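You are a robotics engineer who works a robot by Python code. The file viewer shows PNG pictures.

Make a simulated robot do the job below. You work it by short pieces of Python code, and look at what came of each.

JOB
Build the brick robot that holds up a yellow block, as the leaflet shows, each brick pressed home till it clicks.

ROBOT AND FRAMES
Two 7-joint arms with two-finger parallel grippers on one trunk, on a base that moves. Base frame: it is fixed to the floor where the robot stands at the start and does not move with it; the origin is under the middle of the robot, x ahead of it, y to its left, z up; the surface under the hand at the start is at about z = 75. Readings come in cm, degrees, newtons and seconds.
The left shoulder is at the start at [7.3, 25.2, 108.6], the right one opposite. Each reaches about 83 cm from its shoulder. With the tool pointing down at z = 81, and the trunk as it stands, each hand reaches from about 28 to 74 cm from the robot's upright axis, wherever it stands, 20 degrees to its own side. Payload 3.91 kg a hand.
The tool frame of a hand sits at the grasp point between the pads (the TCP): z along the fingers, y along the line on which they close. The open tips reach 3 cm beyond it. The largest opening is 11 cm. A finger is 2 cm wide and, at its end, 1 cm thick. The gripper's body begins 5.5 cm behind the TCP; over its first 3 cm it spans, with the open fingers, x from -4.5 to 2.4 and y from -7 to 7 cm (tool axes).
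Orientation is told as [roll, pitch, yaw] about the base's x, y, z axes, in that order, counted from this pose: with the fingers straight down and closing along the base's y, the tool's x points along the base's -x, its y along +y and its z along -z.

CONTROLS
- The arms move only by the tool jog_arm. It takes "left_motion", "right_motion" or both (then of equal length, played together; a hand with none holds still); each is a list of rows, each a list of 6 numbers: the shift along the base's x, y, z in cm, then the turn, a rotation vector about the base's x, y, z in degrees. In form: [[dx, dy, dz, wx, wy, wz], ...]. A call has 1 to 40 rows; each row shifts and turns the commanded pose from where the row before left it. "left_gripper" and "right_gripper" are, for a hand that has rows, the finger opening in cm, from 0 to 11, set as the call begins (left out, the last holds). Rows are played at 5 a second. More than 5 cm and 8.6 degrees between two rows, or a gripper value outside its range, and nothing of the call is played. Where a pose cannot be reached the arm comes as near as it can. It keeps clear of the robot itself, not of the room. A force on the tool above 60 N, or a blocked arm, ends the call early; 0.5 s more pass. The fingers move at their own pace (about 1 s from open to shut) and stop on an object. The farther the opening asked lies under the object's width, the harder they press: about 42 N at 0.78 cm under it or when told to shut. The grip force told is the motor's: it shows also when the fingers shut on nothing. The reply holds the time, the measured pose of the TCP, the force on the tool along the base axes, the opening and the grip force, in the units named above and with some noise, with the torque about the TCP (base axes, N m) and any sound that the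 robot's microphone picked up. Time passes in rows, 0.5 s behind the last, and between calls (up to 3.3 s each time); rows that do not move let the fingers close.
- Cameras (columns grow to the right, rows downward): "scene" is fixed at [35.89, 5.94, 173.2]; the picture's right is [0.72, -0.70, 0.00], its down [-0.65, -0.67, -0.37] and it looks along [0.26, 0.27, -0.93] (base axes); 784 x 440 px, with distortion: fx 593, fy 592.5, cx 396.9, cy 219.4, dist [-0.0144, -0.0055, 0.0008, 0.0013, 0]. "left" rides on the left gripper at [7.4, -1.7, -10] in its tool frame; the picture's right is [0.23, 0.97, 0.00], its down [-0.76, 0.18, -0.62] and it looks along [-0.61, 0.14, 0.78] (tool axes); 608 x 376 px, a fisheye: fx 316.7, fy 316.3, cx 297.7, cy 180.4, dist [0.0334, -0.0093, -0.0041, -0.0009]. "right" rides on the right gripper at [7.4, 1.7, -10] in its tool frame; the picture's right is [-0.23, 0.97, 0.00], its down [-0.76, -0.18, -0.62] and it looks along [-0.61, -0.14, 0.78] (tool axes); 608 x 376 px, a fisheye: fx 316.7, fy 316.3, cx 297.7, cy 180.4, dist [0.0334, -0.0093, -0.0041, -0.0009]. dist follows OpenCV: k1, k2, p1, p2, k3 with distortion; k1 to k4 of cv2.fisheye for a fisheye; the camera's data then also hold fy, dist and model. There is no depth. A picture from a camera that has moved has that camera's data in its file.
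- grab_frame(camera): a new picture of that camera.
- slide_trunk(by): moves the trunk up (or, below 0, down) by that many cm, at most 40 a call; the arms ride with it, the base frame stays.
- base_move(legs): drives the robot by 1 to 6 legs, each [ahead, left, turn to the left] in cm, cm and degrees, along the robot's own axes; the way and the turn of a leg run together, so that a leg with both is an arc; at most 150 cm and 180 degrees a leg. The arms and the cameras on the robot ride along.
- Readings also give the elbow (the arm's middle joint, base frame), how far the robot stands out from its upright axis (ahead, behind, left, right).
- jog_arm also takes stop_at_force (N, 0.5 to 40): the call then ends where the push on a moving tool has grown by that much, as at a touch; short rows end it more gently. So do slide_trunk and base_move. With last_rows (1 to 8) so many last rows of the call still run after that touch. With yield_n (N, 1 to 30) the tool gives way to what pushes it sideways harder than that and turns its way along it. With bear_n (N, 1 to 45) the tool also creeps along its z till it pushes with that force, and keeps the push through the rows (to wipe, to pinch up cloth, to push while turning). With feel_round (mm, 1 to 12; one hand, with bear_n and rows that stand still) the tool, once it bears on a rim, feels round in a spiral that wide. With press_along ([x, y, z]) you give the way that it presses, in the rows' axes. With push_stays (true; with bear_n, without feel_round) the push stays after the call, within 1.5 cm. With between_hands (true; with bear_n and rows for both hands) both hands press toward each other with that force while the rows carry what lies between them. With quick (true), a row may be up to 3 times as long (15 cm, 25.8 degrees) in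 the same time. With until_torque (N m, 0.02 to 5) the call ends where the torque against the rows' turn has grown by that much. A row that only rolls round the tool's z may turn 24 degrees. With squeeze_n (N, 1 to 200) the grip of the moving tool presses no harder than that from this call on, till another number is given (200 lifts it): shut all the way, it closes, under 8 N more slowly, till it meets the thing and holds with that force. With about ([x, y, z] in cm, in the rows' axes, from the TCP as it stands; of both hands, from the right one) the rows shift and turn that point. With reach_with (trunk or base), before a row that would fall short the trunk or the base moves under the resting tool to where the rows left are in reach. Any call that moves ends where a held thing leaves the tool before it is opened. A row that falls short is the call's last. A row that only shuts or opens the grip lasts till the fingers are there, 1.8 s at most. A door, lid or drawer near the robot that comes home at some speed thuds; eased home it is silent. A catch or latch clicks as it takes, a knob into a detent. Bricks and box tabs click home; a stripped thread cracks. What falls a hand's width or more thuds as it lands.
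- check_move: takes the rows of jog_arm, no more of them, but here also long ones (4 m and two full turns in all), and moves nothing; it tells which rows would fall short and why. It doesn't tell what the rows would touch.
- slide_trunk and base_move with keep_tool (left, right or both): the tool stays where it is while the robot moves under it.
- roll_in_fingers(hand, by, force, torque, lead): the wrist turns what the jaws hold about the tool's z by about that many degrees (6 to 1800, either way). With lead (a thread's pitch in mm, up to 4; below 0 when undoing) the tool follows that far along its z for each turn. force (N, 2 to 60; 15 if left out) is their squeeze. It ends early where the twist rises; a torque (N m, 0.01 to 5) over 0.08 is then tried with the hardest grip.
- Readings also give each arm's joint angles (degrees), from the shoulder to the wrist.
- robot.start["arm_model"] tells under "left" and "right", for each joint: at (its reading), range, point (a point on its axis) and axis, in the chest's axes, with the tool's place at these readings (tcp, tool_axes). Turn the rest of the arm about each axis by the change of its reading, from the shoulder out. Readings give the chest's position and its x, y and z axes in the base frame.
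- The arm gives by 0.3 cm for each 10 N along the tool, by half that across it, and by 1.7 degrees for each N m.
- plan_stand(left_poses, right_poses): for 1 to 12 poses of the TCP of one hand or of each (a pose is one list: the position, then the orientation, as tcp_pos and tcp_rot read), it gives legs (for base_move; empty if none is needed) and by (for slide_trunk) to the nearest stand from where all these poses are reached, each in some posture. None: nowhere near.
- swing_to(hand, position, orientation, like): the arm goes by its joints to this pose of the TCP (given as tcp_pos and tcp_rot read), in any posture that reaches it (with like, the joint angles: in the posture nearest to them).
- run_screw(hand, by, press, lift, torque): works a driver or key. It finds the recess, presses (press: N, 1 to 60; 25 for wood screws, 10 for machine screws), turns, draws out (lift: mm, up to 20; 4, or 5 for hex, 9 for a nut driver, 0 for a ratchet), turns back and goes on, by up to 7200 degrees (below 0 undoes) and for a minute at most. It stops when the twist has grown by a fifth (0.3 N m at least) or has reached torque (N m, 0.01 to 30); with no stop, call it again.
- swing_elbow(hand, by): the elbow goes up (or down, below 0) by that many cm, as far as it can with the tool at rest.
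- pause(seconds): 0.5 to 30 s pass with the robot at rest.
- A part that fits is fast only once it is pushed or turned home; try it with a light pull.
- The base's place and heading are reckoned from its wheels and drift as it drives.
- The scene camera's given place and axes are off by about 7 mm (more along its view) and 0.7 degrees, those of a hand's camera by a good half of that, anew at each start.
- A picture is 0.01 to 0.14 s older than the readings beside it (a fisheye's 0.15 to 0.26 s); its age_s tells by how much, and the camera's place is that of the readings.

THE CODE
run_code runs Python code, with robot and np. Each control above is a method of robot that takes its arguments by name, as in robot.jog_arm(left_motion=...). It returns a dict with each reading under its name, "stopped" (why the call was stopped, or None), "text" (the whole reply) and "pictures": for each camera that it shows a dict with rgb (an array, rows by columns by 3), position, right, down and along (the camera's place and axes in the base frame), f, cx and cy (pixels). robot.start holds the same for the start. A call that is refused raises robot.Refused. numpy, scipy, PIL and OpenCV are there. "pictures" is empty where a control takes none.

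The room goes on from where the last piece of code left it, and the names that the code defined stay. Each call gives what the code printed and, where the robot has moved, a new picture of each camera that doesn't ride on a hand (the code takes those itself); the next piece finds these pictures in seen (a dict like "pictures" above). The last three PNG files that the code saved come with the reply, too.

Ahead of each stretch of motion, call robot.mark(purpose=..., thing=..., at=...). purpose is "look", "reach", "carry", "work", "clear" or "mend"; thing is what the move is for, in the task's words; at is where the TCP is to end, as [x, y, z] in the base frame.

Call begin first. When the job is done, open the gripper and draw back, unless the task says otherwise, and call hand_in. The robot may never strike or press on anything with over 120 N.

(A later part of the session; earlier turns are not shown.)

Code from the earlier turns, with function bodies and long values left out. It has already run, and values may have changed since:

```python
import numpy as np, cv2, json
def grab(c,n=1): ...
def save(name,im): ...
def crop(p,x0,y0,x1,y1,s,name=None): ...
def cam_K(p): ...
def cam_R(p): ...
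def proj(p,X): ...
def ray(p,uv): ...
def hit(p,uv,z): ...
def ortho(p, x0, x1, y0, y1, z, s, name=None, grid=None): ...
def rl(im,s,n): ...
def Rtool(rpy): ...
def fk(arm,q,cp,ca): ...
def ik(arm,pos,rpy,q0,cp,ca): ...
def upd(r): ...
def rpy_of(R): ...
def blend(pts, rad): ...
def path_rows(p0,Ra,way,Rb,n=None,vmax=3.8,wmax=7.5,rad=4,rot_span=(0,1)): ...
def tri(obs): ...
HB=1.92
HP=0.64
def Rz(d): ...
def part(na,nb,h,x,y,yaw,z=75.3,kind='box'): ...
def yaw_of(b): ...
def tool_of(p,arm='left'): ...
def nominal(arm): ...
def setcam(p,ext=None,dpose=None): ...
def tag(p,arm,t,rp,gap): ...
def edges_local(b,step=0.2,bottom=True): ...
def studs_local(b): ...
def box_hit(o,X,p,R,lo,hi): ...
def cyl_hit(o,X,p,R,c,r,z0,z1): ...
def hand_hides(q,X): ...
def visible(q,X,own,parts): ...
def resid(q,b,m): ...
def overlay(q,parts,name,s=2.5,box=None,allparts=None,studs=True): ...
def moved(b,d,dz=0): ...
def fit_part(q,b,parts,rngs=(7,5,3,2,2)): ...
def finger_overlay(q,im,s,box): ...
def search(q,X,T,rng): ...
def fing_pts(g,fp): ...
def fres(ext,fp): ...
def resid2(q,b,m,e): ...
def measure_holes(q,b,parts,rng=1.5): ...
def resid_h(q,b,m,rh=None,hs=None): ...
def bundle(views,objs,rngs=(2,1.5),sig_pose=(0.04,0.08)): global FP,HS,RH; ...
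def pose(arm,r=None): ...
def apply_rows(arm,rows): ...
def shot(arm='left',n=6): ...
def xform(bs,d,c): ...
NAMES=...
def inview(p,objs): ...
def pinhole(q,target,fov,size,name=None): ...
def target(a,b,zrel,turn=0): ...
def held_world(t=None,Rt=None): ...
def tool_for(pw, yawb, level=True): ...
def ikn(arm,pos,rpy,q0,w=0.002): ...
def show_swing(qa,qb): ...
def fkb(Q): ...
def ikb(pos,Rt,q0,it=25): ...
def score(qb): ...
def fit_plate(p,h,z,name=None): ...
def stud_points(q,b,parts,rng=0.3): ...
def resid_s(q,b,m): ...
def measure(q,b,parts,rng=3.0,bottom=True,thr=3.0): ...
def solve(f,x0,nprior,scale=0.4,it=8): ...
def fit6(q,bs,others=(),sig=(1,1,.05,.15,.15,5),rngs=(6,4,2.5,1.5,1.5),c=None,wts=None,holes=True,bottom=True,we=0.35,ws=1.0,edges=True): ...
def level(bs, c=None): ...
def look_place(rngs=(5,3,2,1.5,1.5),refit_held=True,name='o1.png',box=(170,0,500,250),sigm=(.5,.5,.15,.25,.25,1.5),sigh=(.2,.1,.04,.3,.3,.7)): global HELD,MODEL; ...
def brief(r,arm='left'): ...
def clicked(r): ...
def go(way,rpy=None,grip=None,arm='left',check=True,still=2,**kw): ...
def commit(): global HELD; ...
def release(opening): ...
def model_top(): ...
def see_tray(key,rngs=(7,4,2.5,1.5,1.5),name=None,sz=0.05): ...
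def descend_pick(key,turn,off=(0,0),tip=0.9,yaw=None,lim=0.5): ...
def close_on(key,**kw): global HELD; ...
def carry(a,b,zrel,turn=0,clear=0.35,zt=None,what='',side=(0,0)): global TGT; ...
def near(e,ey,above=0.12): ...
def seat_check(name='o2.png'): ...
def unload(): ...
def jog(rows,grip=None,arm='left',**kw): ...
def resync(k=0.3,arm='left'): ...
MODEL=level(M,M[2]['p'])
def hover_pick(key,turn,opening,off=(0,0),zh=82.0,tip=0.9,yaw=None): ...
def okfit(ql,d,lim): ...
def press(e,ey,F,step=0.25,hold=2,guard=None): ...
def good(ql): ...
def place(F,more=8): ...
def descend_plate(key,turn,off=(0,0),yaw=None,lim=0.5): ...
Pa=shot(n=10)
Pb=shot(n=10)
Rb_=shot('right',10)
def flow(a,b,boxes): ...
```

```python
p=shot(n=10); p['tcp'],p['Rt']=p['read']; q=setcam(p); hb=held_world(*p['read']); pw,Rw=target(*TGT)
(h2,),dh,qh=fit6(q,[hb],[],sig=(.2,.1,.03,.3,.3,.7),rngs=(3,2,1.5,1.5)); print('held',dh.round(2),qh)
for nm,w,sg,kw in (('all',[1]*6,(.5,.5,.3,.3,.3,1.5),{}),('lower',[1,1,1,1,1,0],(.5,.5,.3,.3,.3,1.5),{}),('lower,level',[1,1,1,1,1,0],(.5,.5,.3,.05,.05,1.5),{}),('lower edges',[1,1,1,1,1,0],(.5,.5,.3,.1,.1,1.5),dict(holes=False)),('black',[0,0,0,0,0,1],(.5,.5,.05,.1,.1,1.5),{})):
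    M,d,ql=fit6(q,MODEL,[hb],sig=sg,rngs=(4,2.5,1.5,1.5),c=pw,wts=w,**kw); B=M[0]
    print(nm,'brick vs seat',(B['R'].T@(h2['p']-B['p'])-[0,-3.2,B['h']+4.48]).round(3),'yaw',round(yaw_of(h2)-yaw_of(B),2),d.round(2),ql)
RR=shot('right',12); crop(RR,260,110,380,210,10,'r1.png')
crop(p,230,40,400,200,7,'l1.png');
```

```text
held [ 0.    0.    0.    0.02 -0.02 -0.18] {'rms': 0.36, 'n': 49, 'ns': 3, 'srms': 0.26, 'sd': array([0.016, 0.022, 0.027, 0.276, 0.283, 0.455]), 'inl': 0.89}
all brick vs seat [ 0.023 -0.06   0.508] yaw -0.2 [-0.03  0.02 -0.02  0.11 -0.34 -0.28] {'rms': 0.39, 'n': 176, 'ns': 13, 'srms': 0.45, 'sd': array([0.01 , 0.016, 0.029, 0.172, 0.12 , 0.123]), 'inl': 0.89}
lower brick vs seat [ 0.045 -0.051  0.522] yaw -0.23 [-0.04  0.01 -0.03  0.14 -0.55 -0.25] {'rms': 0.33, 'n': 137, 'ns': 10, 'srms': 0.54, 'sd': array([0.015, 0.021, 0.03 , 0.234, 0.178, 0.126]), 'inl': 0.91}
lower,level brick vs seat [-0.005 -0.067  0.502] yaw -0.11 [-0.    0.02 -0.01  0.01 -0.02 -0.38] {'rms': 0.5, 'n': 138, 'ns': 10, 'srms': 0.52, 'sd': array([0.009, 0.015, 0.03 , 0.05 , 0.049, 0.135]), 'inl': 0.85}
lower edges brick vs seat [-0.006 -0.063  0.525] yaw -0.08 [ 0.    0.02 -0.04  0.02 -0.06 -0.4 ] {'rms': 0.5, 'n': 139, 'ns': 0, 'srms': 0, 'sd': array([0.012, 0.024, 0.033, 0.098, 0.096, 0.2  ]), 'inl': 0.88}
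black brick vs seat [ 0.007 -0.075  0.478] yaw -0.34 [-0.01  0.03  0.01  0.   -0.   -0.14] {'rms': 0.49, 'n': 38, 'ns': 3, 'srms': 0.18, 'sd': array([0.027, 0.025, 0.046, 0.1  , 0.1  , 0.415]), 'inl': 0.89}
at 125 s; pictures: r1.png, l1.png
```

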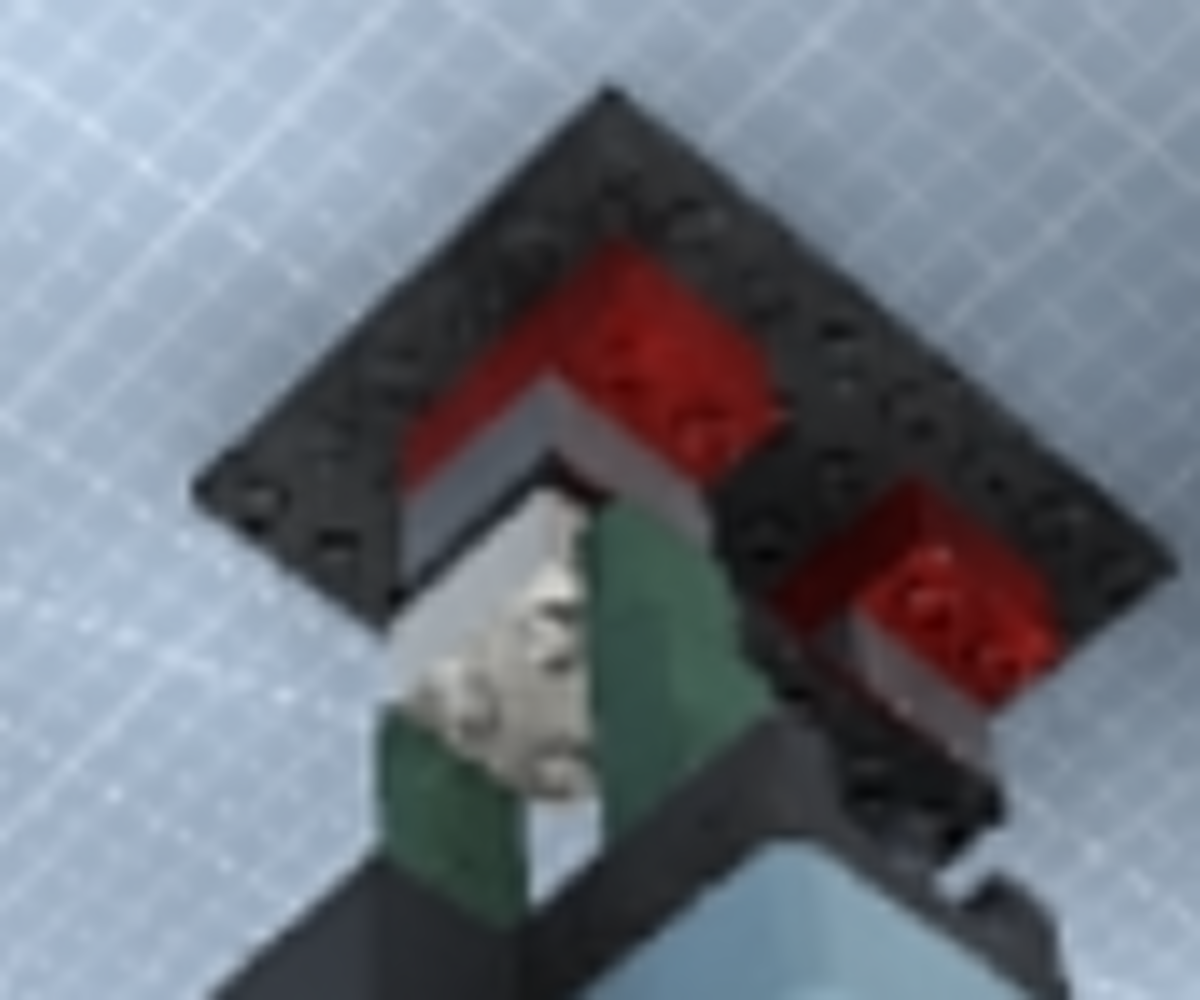

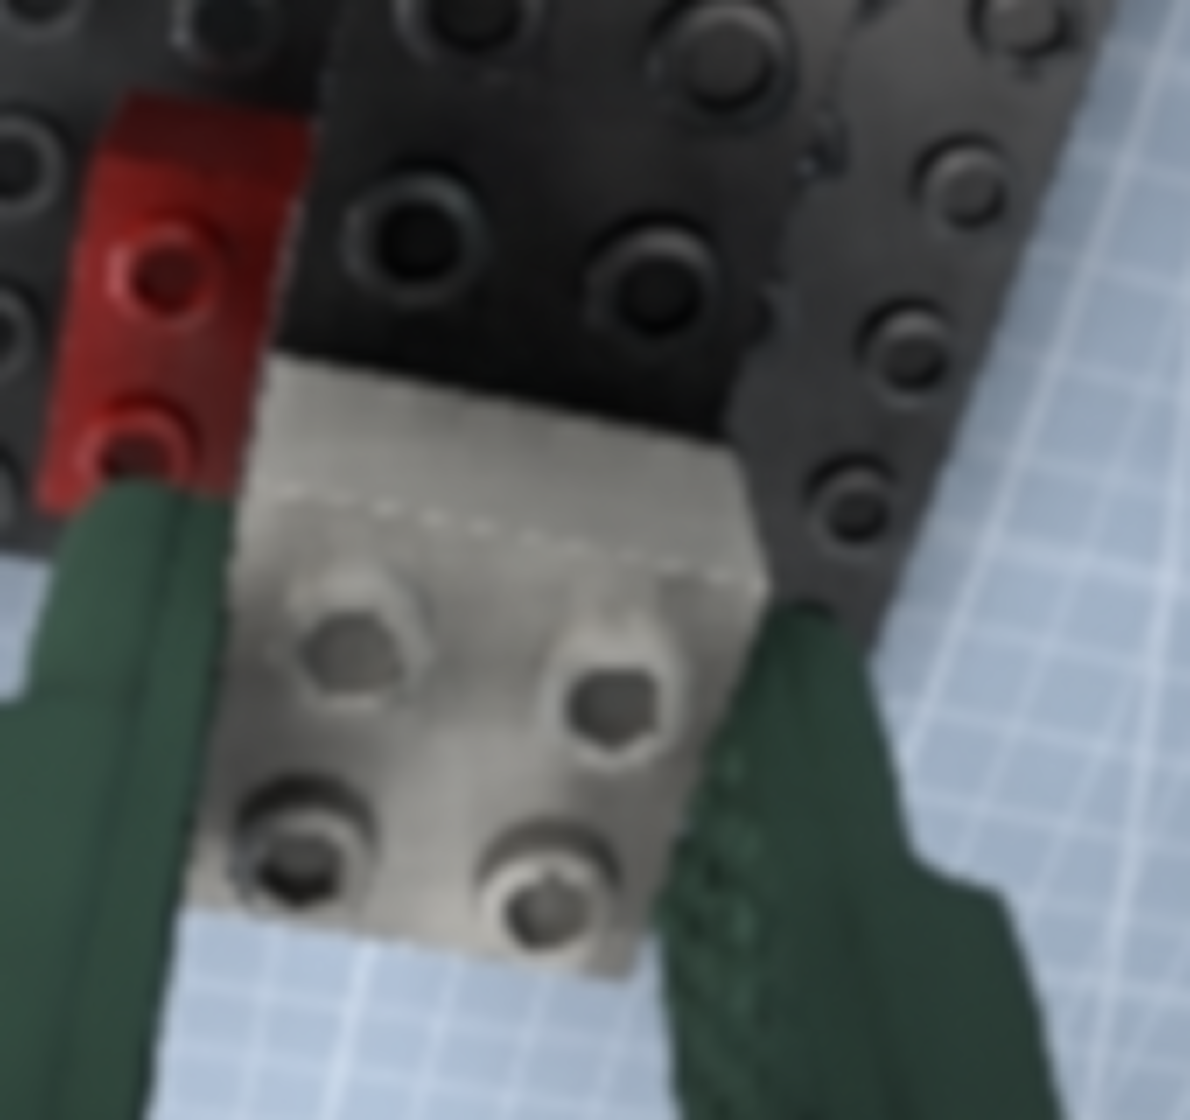

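```python
robot.mark(purpose='mend',thing='white 2x2 brick: line it up with its studs',at=[65.29,-5.76,84.25])
jog([[0,0,0.55,0,0,0]]*3+[[-0.04,0.09,0,-0.25,-0.2,0]]+[[0]*6]*2)
e,ey,ql,P=look_place(rngs=(4,2.5,1.5,1.5))
```

```text
t=125.8 stop= pos=[65.29, -5.76, 84.19] (cmd [65.3  -5.71 84.27]) rot=[0.2, 0.0, -86.1] F=[0.3, -0.3, 0.2] T=[0.0, -0.02, 0.0] gap=3.01 grip=41.7 {'left_mean force': [0.12, -0.18, 0.0]}
 model d [ 0.02  0.06 -0.02 -0.01 -0.23  0.1 ] {'rms': 0.38, 'n': 182, 'ns': 12, 'srms': 0.36, 'sd': array([0.01 , 0.016, 0.028, 0.165, 0.118, 0.124]), 'inl': 0.88}
 held [ 0.09  -0.051  3.791] d [-0.    0.    0.01  0.02 -0.04 -0.17] {'rms': 0.34, 'n': 49, 'ns': 3, 'srms': 0.27, 'sd': array([0.017, 0.025, 0.034, 0.277, 0.283, 0.469]), 'inl': 0.89}
 to go [ 0.047 -0.018 -0.547] yaw 0.27 | plate [65.09 -2.47 74.81] 3.76
at 126 s; pictures: scene, o1.png
```

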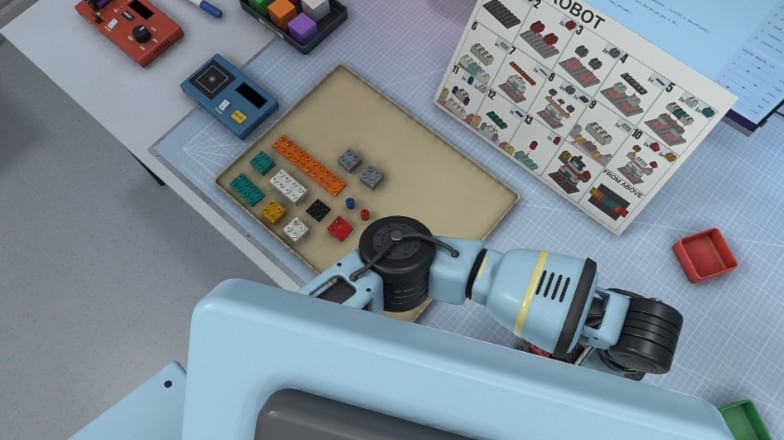

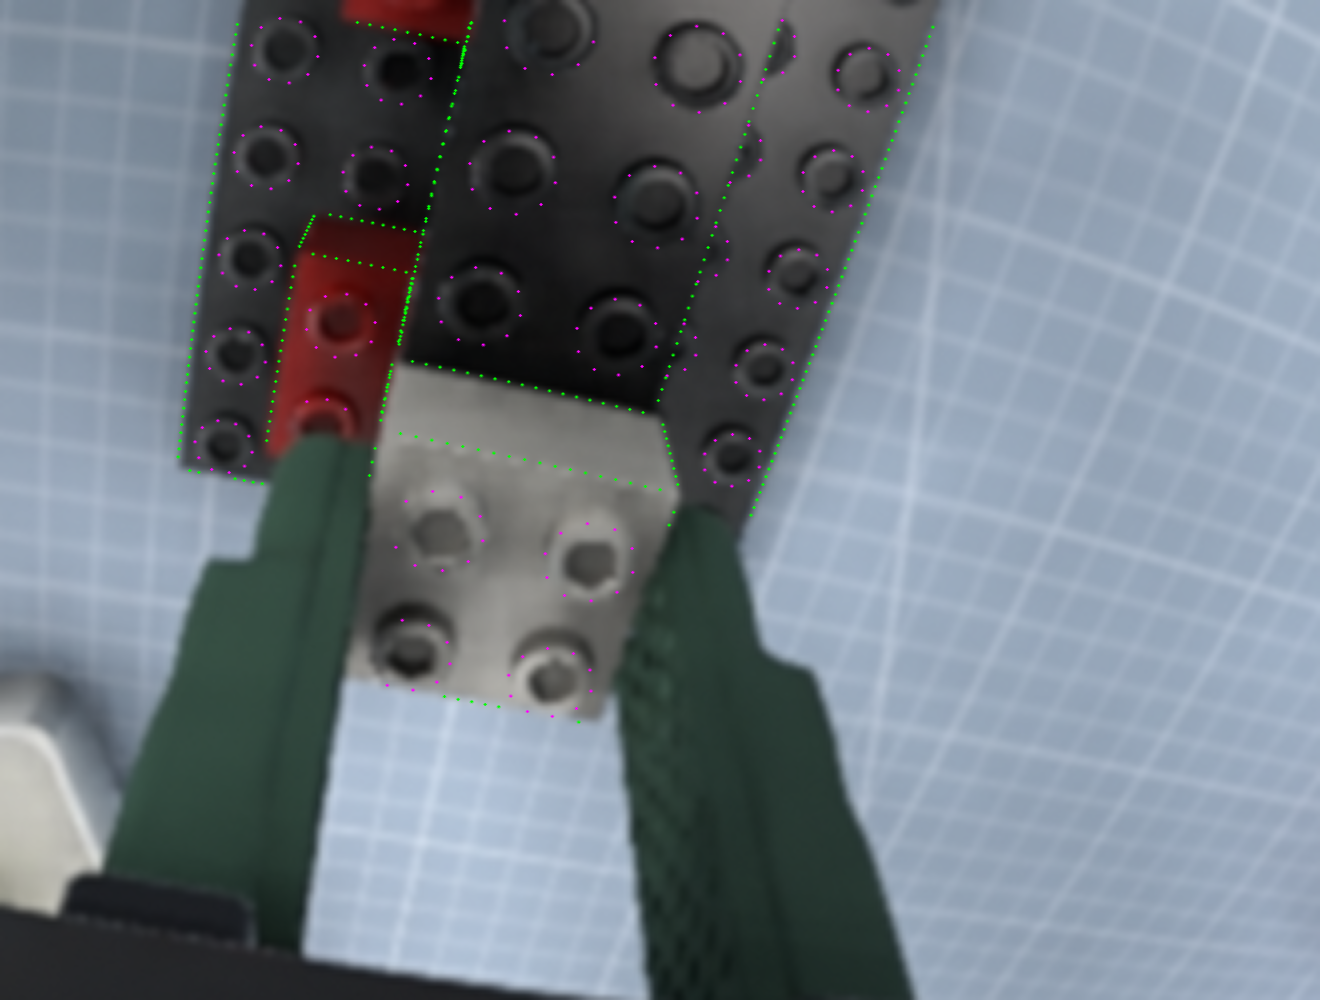

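```python
r=press(np.array([0.02,0.02,-0.48]),0,14)
seat_check();
```

```text
t=127.6 stop= pos=[65.43, -5.66, 83.82] (cmd [65.32 -5.69 83.07]) rot=[0.3, -0.2, -86.2] F=[-0.4, 1.6, 16.0] T=[0.05, 0.06, 0.01] gap=3.01 grip=42.1 {'left_mean force': [-0.66, 1.98, 14.99], 'heard': 'click'}
 model [ 0.11 -0.   -0.01  0.09 -0.3  -0.07] {'rms': 0.36, 'n': 183, 'ns': 13, 'srms': 0.4, 'sd': array([0.01 , 0.016, 0.027, 0.178, 0.12 , 0.115]), 'inl': 0.89} 
 seat [ 0.01  0.01  0.02 -0.14  0.01 -0.07] {'rms': 0.61, 'n': 34, 'ns': 3, 'srms': 0.35, 'sd': array([0.012, 0.018, 0.039, 0.275, 0.264, 0.271]), 'inl': 0.62}
at 128 s; pictures: scene, o2.png
```

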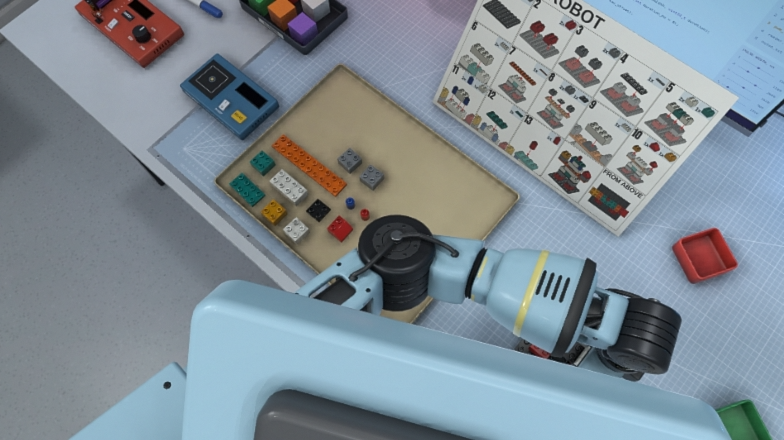

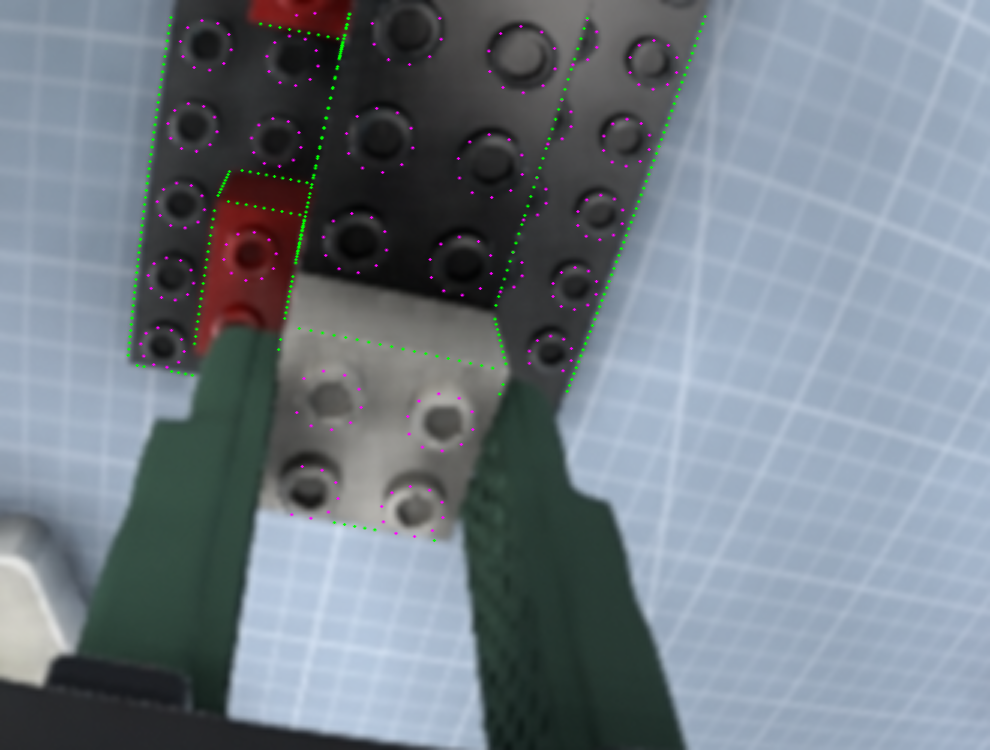

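```python
SEAT=[0]
def seat_check(name='o2.png'):
    p=shot(); p['tcp'],p['Rt']=p['read']; q=setcam(p); pw,Rw=target(*TGT); hb=held_world(*p['read'])
    M,d,ql=fit6(q,MODEL,[hb],sig=(.5,.5,.3,.3,.3,1.5),rngs=(5,3,1.5,1.5),c=pw)
    (h2,),dh,qh=fit6(q,[hb],[],sig=(.1,.1,.05,.3,.3,.7),rngs=(3,1.5,1.5)); B=M[0]
    rel=B['R'].T@(h2['p']-B['p'])-[TGT[0],TGT[1],B['h']+TGT[2]]; SEAT[0]=rel
    print(' seat',rel.round(3),'slip',dh.round(2),'| model',d.round(2),ql['n'],ql['ns'],ql['inl'])
    if name: overlay(q,M+[h2],name,3,(170,0,500,250))
    return M
def align(first=True,above=0.08,tol=0.045):
    if first:
        e,ey,ql,P=look_place(rngs=(7,5,3,2,1.5,1.5),sigm=(.5,.5,.2,.25,.25,1.5))
        if not good(ql) or np.hypot(*e[:2])>0.9 or abs(ey)>3: raise RuntimeError('check the view')
        near(e,ey if abs(ey)>0.3 else 0,above)
    for i in range(3):
        e,ey,ql,P=look_place(rngs=(4,2.5,1.5,1.5))
        if not good(ql) or np.hypot(*e[:2])>0.35: raise RuntimeError('check the view')
        if np.hypot(*e[:2])<=tol or i==2: break
        jog([[0.8*e[0],0.8*e[1],0,0,0,ey*0.7 if abs(ey)>0.5 else 0]]+[[0]*6]*2)
    return e,ey
def place(F,more=7,above=0.08):
    e,ey=align(above=above)
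    for attempt in range(2):
        r=press(e*[.5,.5,1],0,F); ok=clicked(r); seat_check()
        if ok or r['stopped']: break
        if SEAT[0][2]<0.4:
            r=jog([[0,0,-more/19.5/2,0,0,0]]*2+[[0]*6]*2); ok=clicked(r); seat_check(); break
        if attempt==1: break
        robot.mark(purpose='mend',thing=NAMES[HELD['key']]+': line it up with its studs',at=r['left_tcp_pos'])
        dz=r['left_ft_force'][2]/19.5+0.03; c=-(MODEL[0]['R']@SEAT[0])
        jog([[0,0,dz/2,0,0,0]]*2+[[c[0],c[1],0,0,0,0]]+[[0]*6]*2); e,ey=align(first=False)
    print('CLICK' if ok else 'NO CLICK'); return ok
unload(); release(4.3)
r=hover_pick('teal',-90,4.3); print(r['left_joint angles'])
descend_pick('teal',-90)
close_on('teal')
carry(0,0,2*HB+HP,0,what=', middle of the torso',side=(0,0.45)); resync()
ok=place(14)
```

```text
t=128.5 stop= pos=[65.24, -5.54, 83.91] (cmd [65.32 -5.69 83.89]) rot=[0.1, -0.1, -86.2] F=[0.8, 0.6, 0.2] T=[0.02, 0.0, 0.0] gap=3.01 grip=41.9 
t=129.0 stop= pos=[65.23, -5.52, 83.93] (cmd [65.32 -5.69 83.89]) rot=[0.4, -0.5, -86.1] F=[-0.6, -0.8, 0.6] T=[-0.05, 0.02, 0.01] gap=4.35 grip=0.0 {'left_mean force': [-0.22, 0.16, -0.11]}
t=134.1 stop= pos=[52.86, 58.25, 82.08] (cmd [52.92 58.02 82.  ]) rot=[-0.1, -0.1, -89.4] F=[0.3, -0.3, 0.1] T=[0.0, -0.01, 0.01] gap=4.35 grip=0.0 {'left_mean force': [0.28, 0.07, 0.26]}
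[86.8, 89.2, -68.7, 89.5, 89.8, -77.6, -89.0]
 see teal [53.08 57.89 75.15] 3.0 d [ 0.16 -0.13 -0.02  0.   -0.    2.02] {'rms': 0.24, 'n': 81, 'ns': 4, 'srms': 0.73, 'sd': array([0.01 , 0.023, 0.042, 0.05 , 0.05 , 0.417]), 'inl': 0.94}
t=135.9 stop= pos=[53.15, 57.8, 78.97] (cmd [53.08 57.89 79.05]) rot=[-0.1, -0.1, -87.3] F=[-0.6, 0.3, 1.3] T=[0.0, 0.0, 0.0] gap=4.35 grip=0.1 
 see teal [53.08 57.95 75.28] 3.6 d [ 0.    0.07  0.12  0.   -0.    0.59] {'rms': 0.28, 'n': 79, 'ns': 4, 'srms': 0.45, 'sd': array([0.011, 0.031, 0.048, 0.05 , 0.05 , 0.391]), 'inl': 0.93}
t=136.5 stop= pos=[53.16, 57.8, 78.97] (cmd [53.08 57.89 79.05]) rot=[-0.1, -0.1, -87.0] F=[-0.1, 0.7, 0.3] T=[-0.01, -0.01, 0.01] gap=3.03 grip=42.2 {'left_mean force': [-0.33, 0.26, -0.03]}
 held [ 0.085 -0.007  3.769] d [-0.01  0.02  0.01 -0.02 -0.06 -0.06] {'rms': 0.18, 'n': 50, 'ns': 3, 'srms': 0.45, 'sd': array([0.019, 0.035, 0.058, 0.279, 0.286, 0.473]), 'inl': 0.98}
t=141.4 stop= pos=[65.12, -2.25, 84.31] (cmd [65.07 -2.1  84.48]) rot=[-0.1, 0.0, -86.5] F=[-0.2, -0.4, 0.8] T=[-0.02, 0.03, 0.01] gap=3.03 grip=41.8 {'left_mean force': [-0.46, -0.26, 0.36]}
 model d [-0.09  0.18  0.2   0.16 -0.13  0.32] {'rms': 0.35, 'n': 281, 'ns': 14, 'srms': 0.42, 'sd': array([0.008, 0.01 , 0.023, 0.153, 0.103, 0.096]), 'inl': 0.92}
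 held [ 0.099 -0.03   3.753] d [-0.02  0.01  0.02  0.04 -0.06 -0.06] {'rms': 0.33, 'n': 48, 'ns': 3, 'srms': 0.23, 'sd': array([0.017, 0.025, 0.035, 0.278, 0.282, 0.443]), 'inl': 0.91}
 to go [-0.05  -0.236 -0.55 ] yaw 0.47 | plate [65.   -2.29 75.01] 4.08
t=142.3 stop= pos=[64.99, -2.41, 84.24] (cmd [65.04 -2.38 84.4 ]) rot=[-0.1, 0.0, -86.0] F=[-0.5, 0.2, -0.1] T=[-0.03, -0.01, 0.04] gap=3.03 grip=42.3 {'left_mean force': [0.35, -0.19, -0.1]}
 model d [-0.02 -0.03 -0.1   0.21 -0.17  0.11] {'rms': 0.34, 'n': 278, 'ns': 16, 'srms': 0.45, 'sd': array([0.008, 0.01 , 0.023, 0.151, 0.102, 0.093]), 'inl': 0.91}
 held [ 0.104 -0.032  3.738] d [-0.    0.01  0.01  0.04 -0.03  0.13] {'rms': 0.32, 'n': 46, 'ns': 3, 'srms': 0.21, 'sd': array([0.017, 0.025, 0.035, 0.277, 0.283, 0.442]), 'inl': 0.96}
 to go [-0.014 -0.035 -0.63 ] yaw -0.02 | plate [64.98 -2.31 74.91] 4.19
t=144.3 stop= pos=[65.04, -2.45, 83.68] (cmd [65.03 -2.4  83.05]) rot=[-0.1, -0.1, -86.1] F=[-1.7, 0.5, 12.8] T=[0.07, 0.12, 0.01] gap=3.03 grip=42.2 {'left_mean force': [-1.91, 0.55, 12.15], 'heard': 'click'}
 seat [-0.017  0.008  0.01 ] slip [-0.    0.01  0.02 -0.05 -0.05 -0.03] | model [ 0.02 -0.03 -0.08  0.19 -0.03  0.09] 273 14 0.88
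CLICK
at 144 s; pictures: scene, o1.png, o2.png
```

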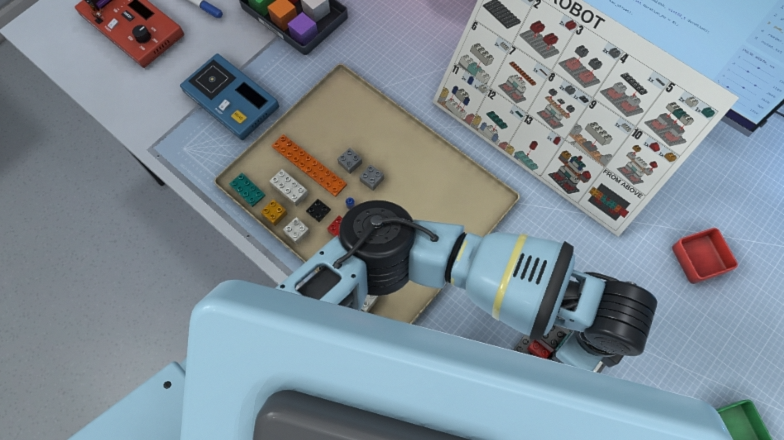

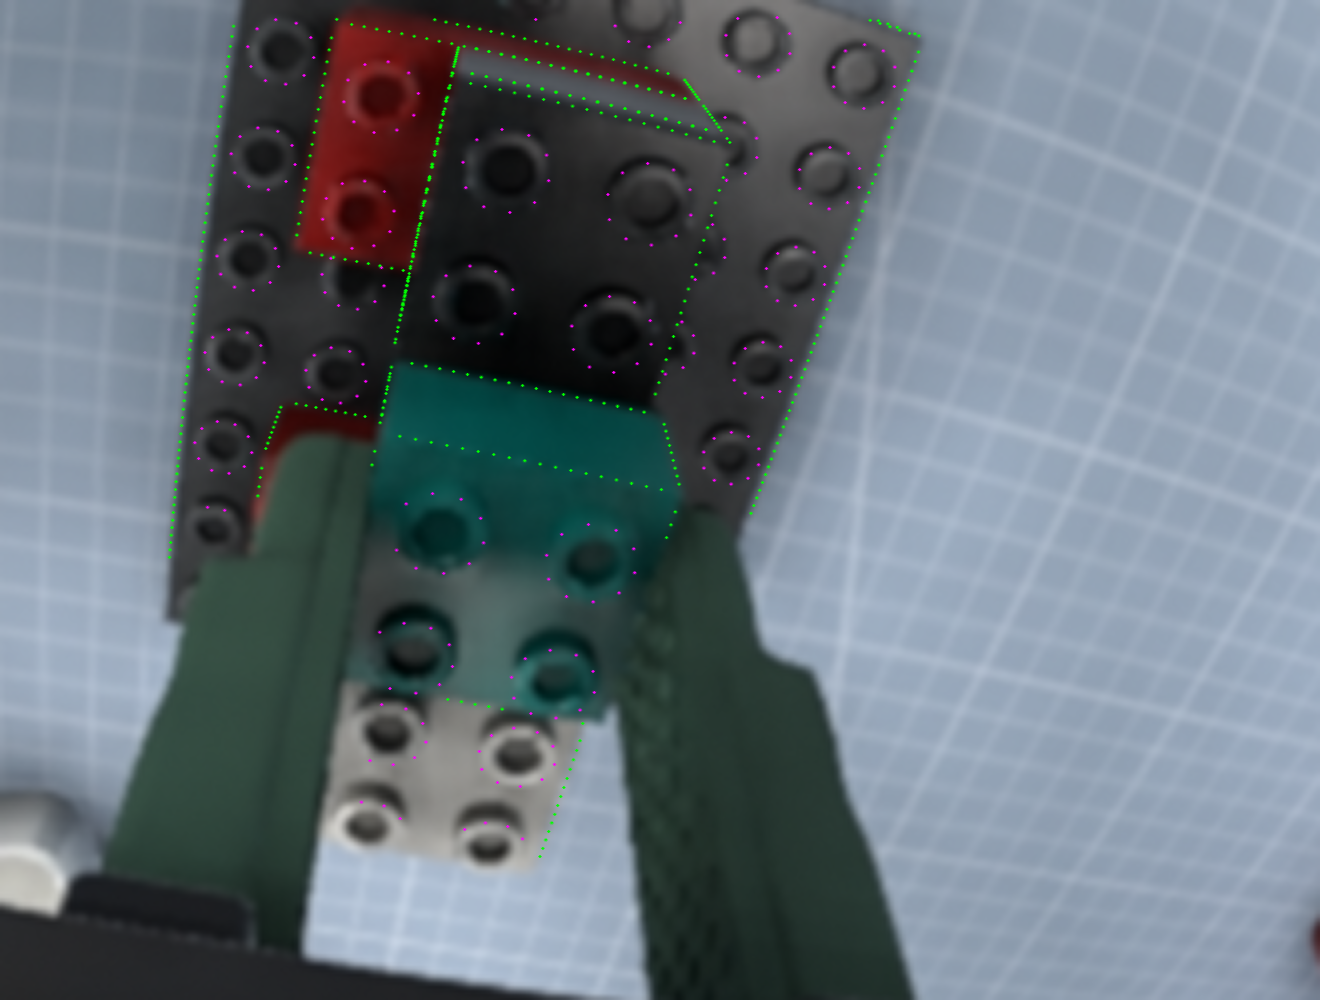

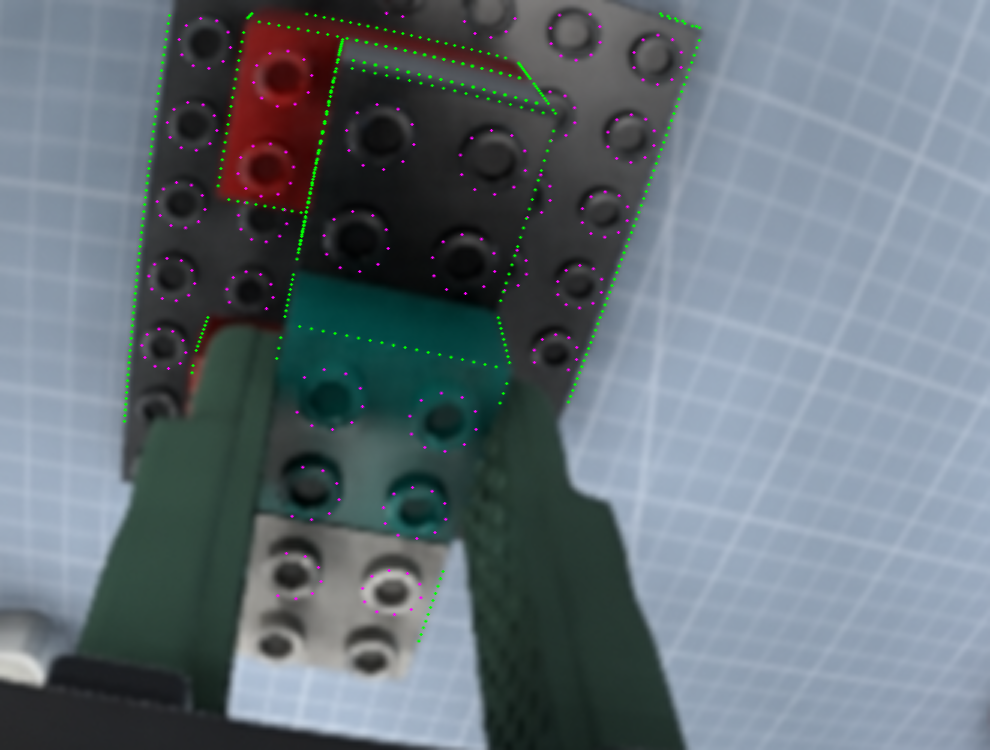

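```python
unload(); release(4.3)
r=hover_pick('wh_f1',0,4.3); print(r['left_joint angles'])
descend_pick('wh_f1',0)
close_on('wh_f1')
carry(0,3.2,2*HB+HP,-90,what=', left of the torso',side=(0,0.45)); resync()
ok=place(14)
```

```text
t=144.9 stop= pos=[65.06, -2.44, 83.69] (cmd [65.03 -2.4  83.71]) rot=[-0.1, -0.1, -86.0] F=[-0.2, -0.5, 1.1] T=[0.02, -0.04, -0.04] gap=3.03 grip=41.9 
t=145.5 stop= pos=[65.05, -2.43, 83.68] (cmd [65.03 -2.4  83.71]) rot=[-0.1, -0.1, -86.0] F=[-0.7, 0.0, 0.0] T=[-0.01, 0.01, 0.0] gap=4.35 grip=0.1 {'left_mean force': [0.15, -0.18, -0.17]}
t=150.2 stop= pos=[48.8, 26.65, 81.94] (cmd [48.78 26.64 82.  ]) rot=[-0.1, 0.1, 7.5] F=[0.6, -0.9, 0.2] T=[0.01, 0.01, 0.02] gap=4.35 grip=0.1 {'left_mean force': [-0.25, -0.16, -0.3]}
[88.1, 70.1, -69.8, 134.2, 74.9, -89.6, 69.9]
 see wh_f1 [48.83 26.67 75.2 ] 8.3 d [ 0.06  0.03  0.03 -0.   -0.    0.57] {'rms': 0.51, 'n': 75, 'ns': 4, 'srms': 0.39, 'sd': array([0.024, 0.011, 0.042, 0.05 , 0.05 , 0.453]), 'inl': 0.82}
t=152.1 stop= pos=[48.8, 26.78, 79.13] (cmd [48.83 26.67 79.1 ]) rot=[0.0, 0.0, 8.5] F=[-0.5, 0.4, 0.4] T=[0.01, 0.03, 0.01] gap=4.35 grip=0.1 
 see wh_f1 [48.77 26.58 75.26] 7.6 d [-0.06 -0.09  0.05 -0.    0.   -0.62] {'rms': 0.32, 'n': 71, 'ns': 4, 'srms': 0.26, 'sd': array([0.033, 0.016, 0.055, 0.05 , 0.05 , 0.442]), 'inl': 0.94}
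t=152.7 stop= pos=[48.79, 26.77, 79.13] (cmd [48.83 26.67 79.1 ]) rot=[0.0, 0.0, 8.5] F=[0.3, -0.3, 1.3] T=[0.03, 0.01, 0.03] gap=3.04 grip=42.3 {'left_mean force': [0.33, 0.04, -0.4]}
 held [-0.014 -0.017  3.824] d [ 0.09 -0.    0.03 -0.    0.   -0.06] {'rms': 0.43, 'n': 38, 'ns': 3, 'srms': 0.57, 'sd': array([0.039, 0.026, 0.063, 0.292, 0.293, 0.721]), 'inl': 0.8}
t=157.3 stop= pos=[64.84, 1.46, 84.59] (cmd [64.73  1.34 84.64]) rot=[0.0, -0.1, -85.6] F=[0.9, 0.7, 0.1] T=[-0.01, 0.01, 0.02] gap=3.04 grip=41.7 {'left_mean force': [-0.06, 0.31, -0.09]}
 model d [-0.   -0.06 -0.04 -0.05 -0.11  0.09] {'rms': 0.28, 'n': 210, 'ns': 13, 'srms': 0.45, 'sd': array([0.011, 0.018, 0.032, 0.199, 0.141, 0.151]), 'inl': 0.94}
 held [-0.035 -0.025  3.82 ] d [-0.01 -0.02  0.    0.06 -0.05 -0.08] {'rms': 0.31, 'n': 49, 'ns': 3, 'srms': 0.63, 'sd': array([0.018, 0.024, 0.034, 0.276, 0.279, 0.518]), 'inl': 0.91}
 to go [ 0.006 -0.52  -0.815] yaw 0.13 | plate [64.99 -2.37 74.87] 4.28
t=158.2 stop= pos=[64.68, 0.92, 84.43] (cmd [64.77  0.86 84.33]) rot=[0.0, -0.1, -85.6] F=[-0.1, -1.0, -0.2] T=[-0.01, -0.02, 0.03] gap=3.04 grip=41.7 {'left_mean force': [-0.28, 0.07, 0.16]}
 model d [ 0.02 -0.   -0.01  0.15 -0.04 -0.04] {'rms': 0.35, 'n': 265, 'ns': 13, 'srms': 0.44, 'sd': array([0.011, 0.014, 0.028, 0.152, 0.137, 0.145]), 'inl': 0.9}
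 held [-0.028 -0.025  3.816] d [-0.    0.01  0.    0.06 -0.03 -0.03] {'rms': 0.31, 'n': 49, 'ns': 3, 'srms': 0.62, 'sd': array([0.018, 0.024, 0.034, 0.276, 0.28 , 0.517]), 'inl': 0.87}
 to go [ 0.018 -0.012 -0.529] yaw 0.12 | plate [65.   -2.38 74.86] 4.24
t=160.0 stop= pos=[64.75, 0.81, 83.8] (cmd [64.78  0.85 83.08]) rot=[0.1, -0.1, -85.6] F=[-1.1, 1.9, 13.5] T=[0.1, 0.09, 0.01] gap=3.04 grip=41.8 {'left_mean force': [-0.95, 1.41, 13.5], 'heard': 'click'}
 seat [-0.006  0.04   0.059] slip [-0.    0.   -0.01  0.09 -0.03 -0.03] | model [-0.03 -0.07 -0.06  0.15 -0.03 -0.2 ] 246 11 0.9
CLICK
at 160 s; pictures: scene, o1.png, o2.png
```

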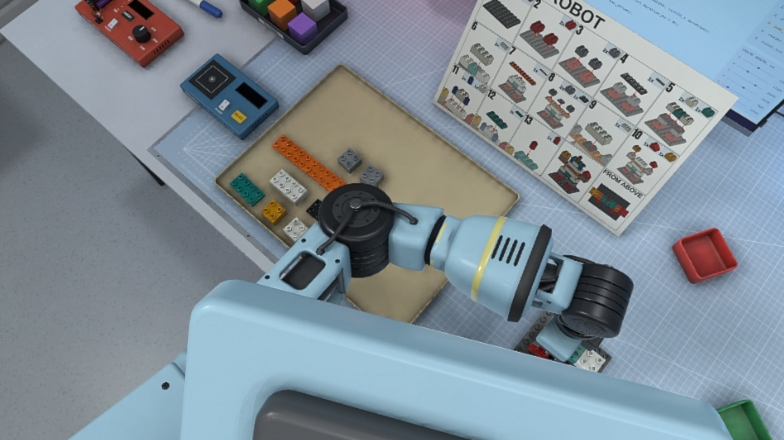

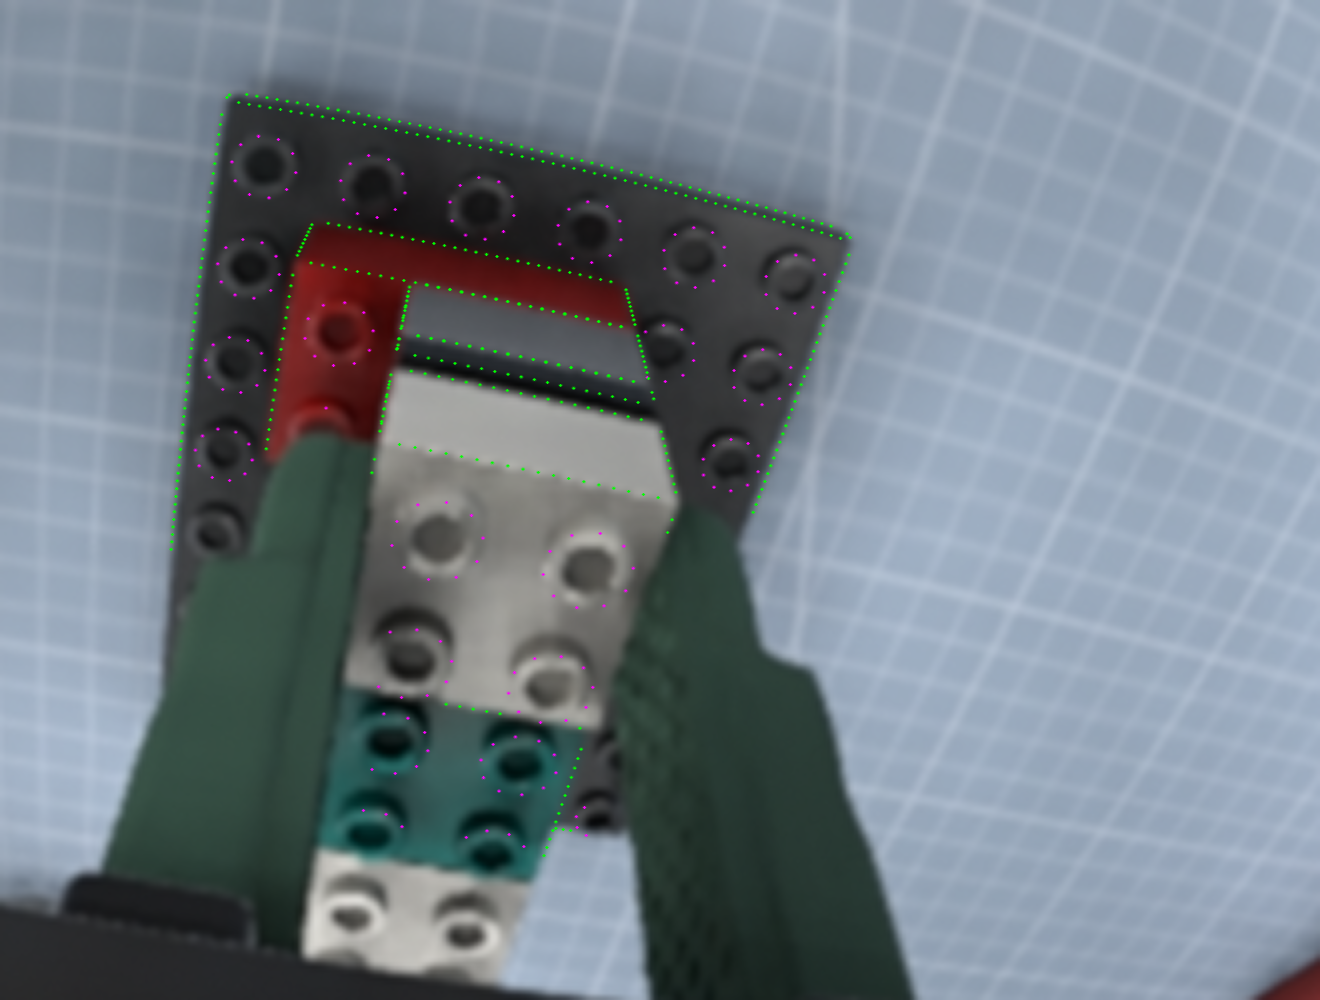

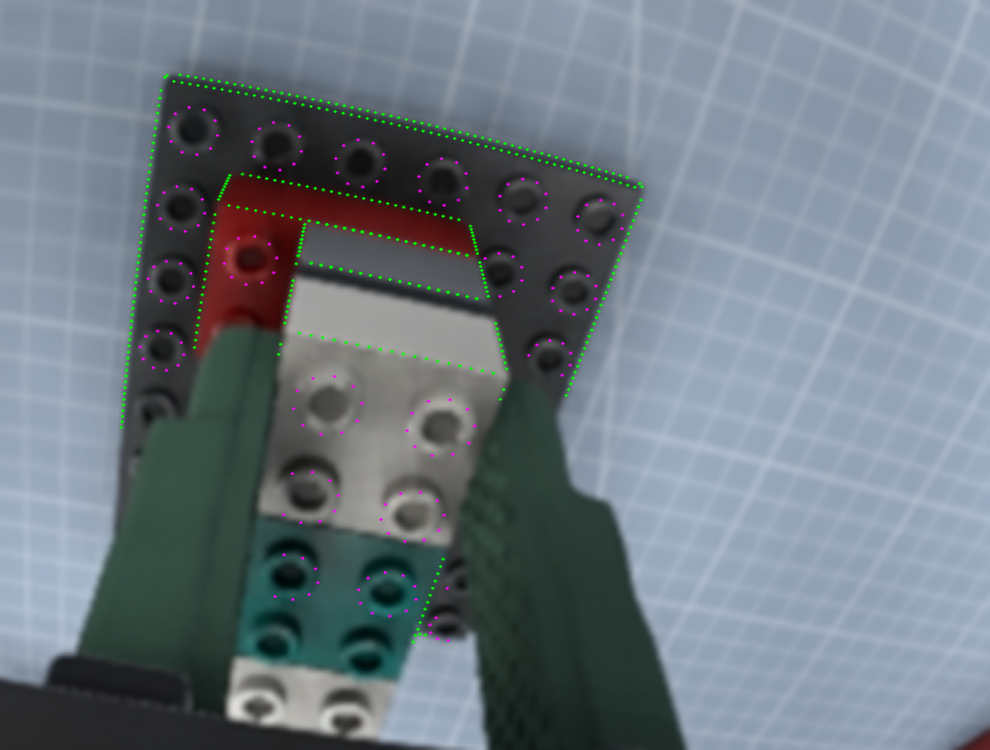

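```python
unload(); release(4.1)
r=hover_pick('w24b',-90,4.1); print(r['left_joint angles'])
descend_pick('w24b',-90)
close_on('w24b')
carry(0,0,3*HB+HP,0,what=', chest'); resync()
ok=place(22)
```

```text
t=160.6 stop= pos=[64.75, 0.8, 83.8] (cmd [64.78  0.85 83.77]) rot=[0.1, -0.1, -85.6] F=[-1.0, 1.0, 1.2] T=[0.0, -0.03, -0.01] gap=3.04 grip=42.2 
t=161.2 stop= pos=[64.81, 0.77, 83.86] (cmd [64.78  0.85 83.77]) rot=[0.1, 0.0, -85.6] F=[0.0, -0.2, 0.2] T=[-0.01, 0.0, 0.02] gap=4.14 grip=0.2 {'left_mean force': [-0.04, 0.11, 0.71]}
t=165.3 stop= pos=[52.99, 51.0, 81.95] (cmd [53.12 50.97 82.  ]) rot=[0.1, -0.1, -85.6] F=[-0.3, 0.2, -0.2] T=[0.05, -0.02, 0.03] gap=4.14 grip=0.0 {'left_mean force': [-0.19, -0.16, 0.07]}
[87.5, 88.8, -69.2, 102.5, 86.6, -77.9, -71.6]
 see w24b [53.28 50.83 75.25] 3.6 d [ 0.15 -0.14  0.08 -0.01 -0.   -0.44] {'rms': 0.33, 'n': 110, 'ns': 8, 'srms': 0.3, 'sd': array([0.009, 0.018, 0.034, 0.05 , 0.05 , 0.178]), 'inl': 0.93}
t=167.2 stop= pos=[53.12, 50.83, 79.23] (cmd [53.28 50.83 79.15]) rot=[0.0, 0.0, -86.1] F=[0.3, 0.1, 0.0] T=[0.01, -0.01, 0.04] gap=4.14 grip=0.1 
 see w24b [53.32 50.94 75.27] 3.7 d [ 0.04  0.11  0.01 -0.   -0.    0.04] {'rms': 0.29, 'n': 105, 'ns': 8, 'srms': 0.24, 'sd': array([0.008, 0.017, 0.03 , 0.05 , 0.05 , 0.153]), 'inl': 0.99}
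t=167.8 stop= pos=[53.12, 50.83, 79.22] (cmd [53.28 50.83 79.15]) rot=[0.1, 0.0, -86.4] F=[0.6, 0.3, -0.3] T=[-0.03, -0.02, 0.0] gap=3.04 grip=42.2 {'left_mean force': [-0.37, 0.3, 0.19]}
 held [ 0.123 -0.018  3.84 ] d [-0.02  0.01  0.05 -0.03 -0.04  0.35] {'rms': 0.28, 'n': 66, 'ns': 6, 'srms': 0.3, 'sd': array([0.015, 0.023, 0.034, 0.243, 0.281, 0.192]), 'inl': 0.96}
t=172.6 stop= pos=[65.01, -2.59, 86.58] (cmd [65.03 -2.5  86.53]) rot=[0.1, 0.0, -86.0] F=[-0.8, 0.4, -0.4] T=[0.01, -0.04, 0.01] gap=3.04 grip=42.2 {'left_mean force': [0.1, 0.19, -0.14]}
 model d [ 0.01 -0.03 -0.08  0.05  0.01 -0.29] {'rms': 0.32, 'n': 269, 'ns': 11, 'srms': 0.26, 'sd': array([0.013, 0.011, 0.031, 0.128, 0.116, 0.137]), 'inl': 0.93}
 held [ 0.139 -0.026  3.823] d [-0.01  0.02  0.02 -0.04 -0.13 -0.12] {'rms': 0.34, 'n': 66, 'ns': 6, 'srms': 0.38, 'sd': array([0.014, 0.02 , 0.028, 0.241, 0.272, 0.197]), 'inl': 0.92}
 to go [ 0.026 -0.023 -0.898] yaw -0.2 | plate [65.02 -2.41 74.78] 3.95
t=173.4 stop= pos=[65.01, -2.55, 86.17] (cmd [65.05 -2.55 86.16]) rot=[0.1, 0.0, -86.0] F=[-0.2, -0.7, -0.6] T=[0.01, 0.01, 0.01] gap=3.04 grip=42.0 {'left_mean force': [0.31, -0.03, -0.45]}
 model d [-0.   -0.01  0.08  0.02 -0.03 -0.09] {'rms': 0.31, 'n': 269, 'ns': 11, 'srms': 0.26, 'sd': array([0.012, 0.011, 0.029, 0.126, 0.112, 0.131]), 'inl': 0.95}
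 held [ 0.144 -0.026  3.814] d [-0.    0.    0.01  0.   -0.09  0.01] {'rms': 0.37, 'n': 68, 'ns': 6, 'srms': 0.37, 'sd': array([0.014, 0.019, 0.028, 0.242, 0.271, 0.197]), 'inl': 0.88}
 to go [-0.    -0.011 -0.449] yaw -0.29 | plate [65.02 -2.42 74.86] 3.87
t=175.6 stop= pos=[64.94, -2.54, 85.71] (cmd [65.05 -2.56 84.59]) rot=[0.3, 0.0, -86.0] F=[0.3, 4.3, 25.1] T=[0.13, 0.11, -0.07] gap=3.04 grip=42.0 {'left_mean force': [0.13, 3.76, 25.47], 'heard': 'click'}
 seat [-0.007  0.037  0.059] slip [-0.    0.01  0.02  0.07 -0.02  0.02] | model [-0.08 -0.01 -0.04  0.01 -0.04  0.43] 265 11 0.92
CLICK
at 176 s; pictures: scene, o1.png, o2.png
```

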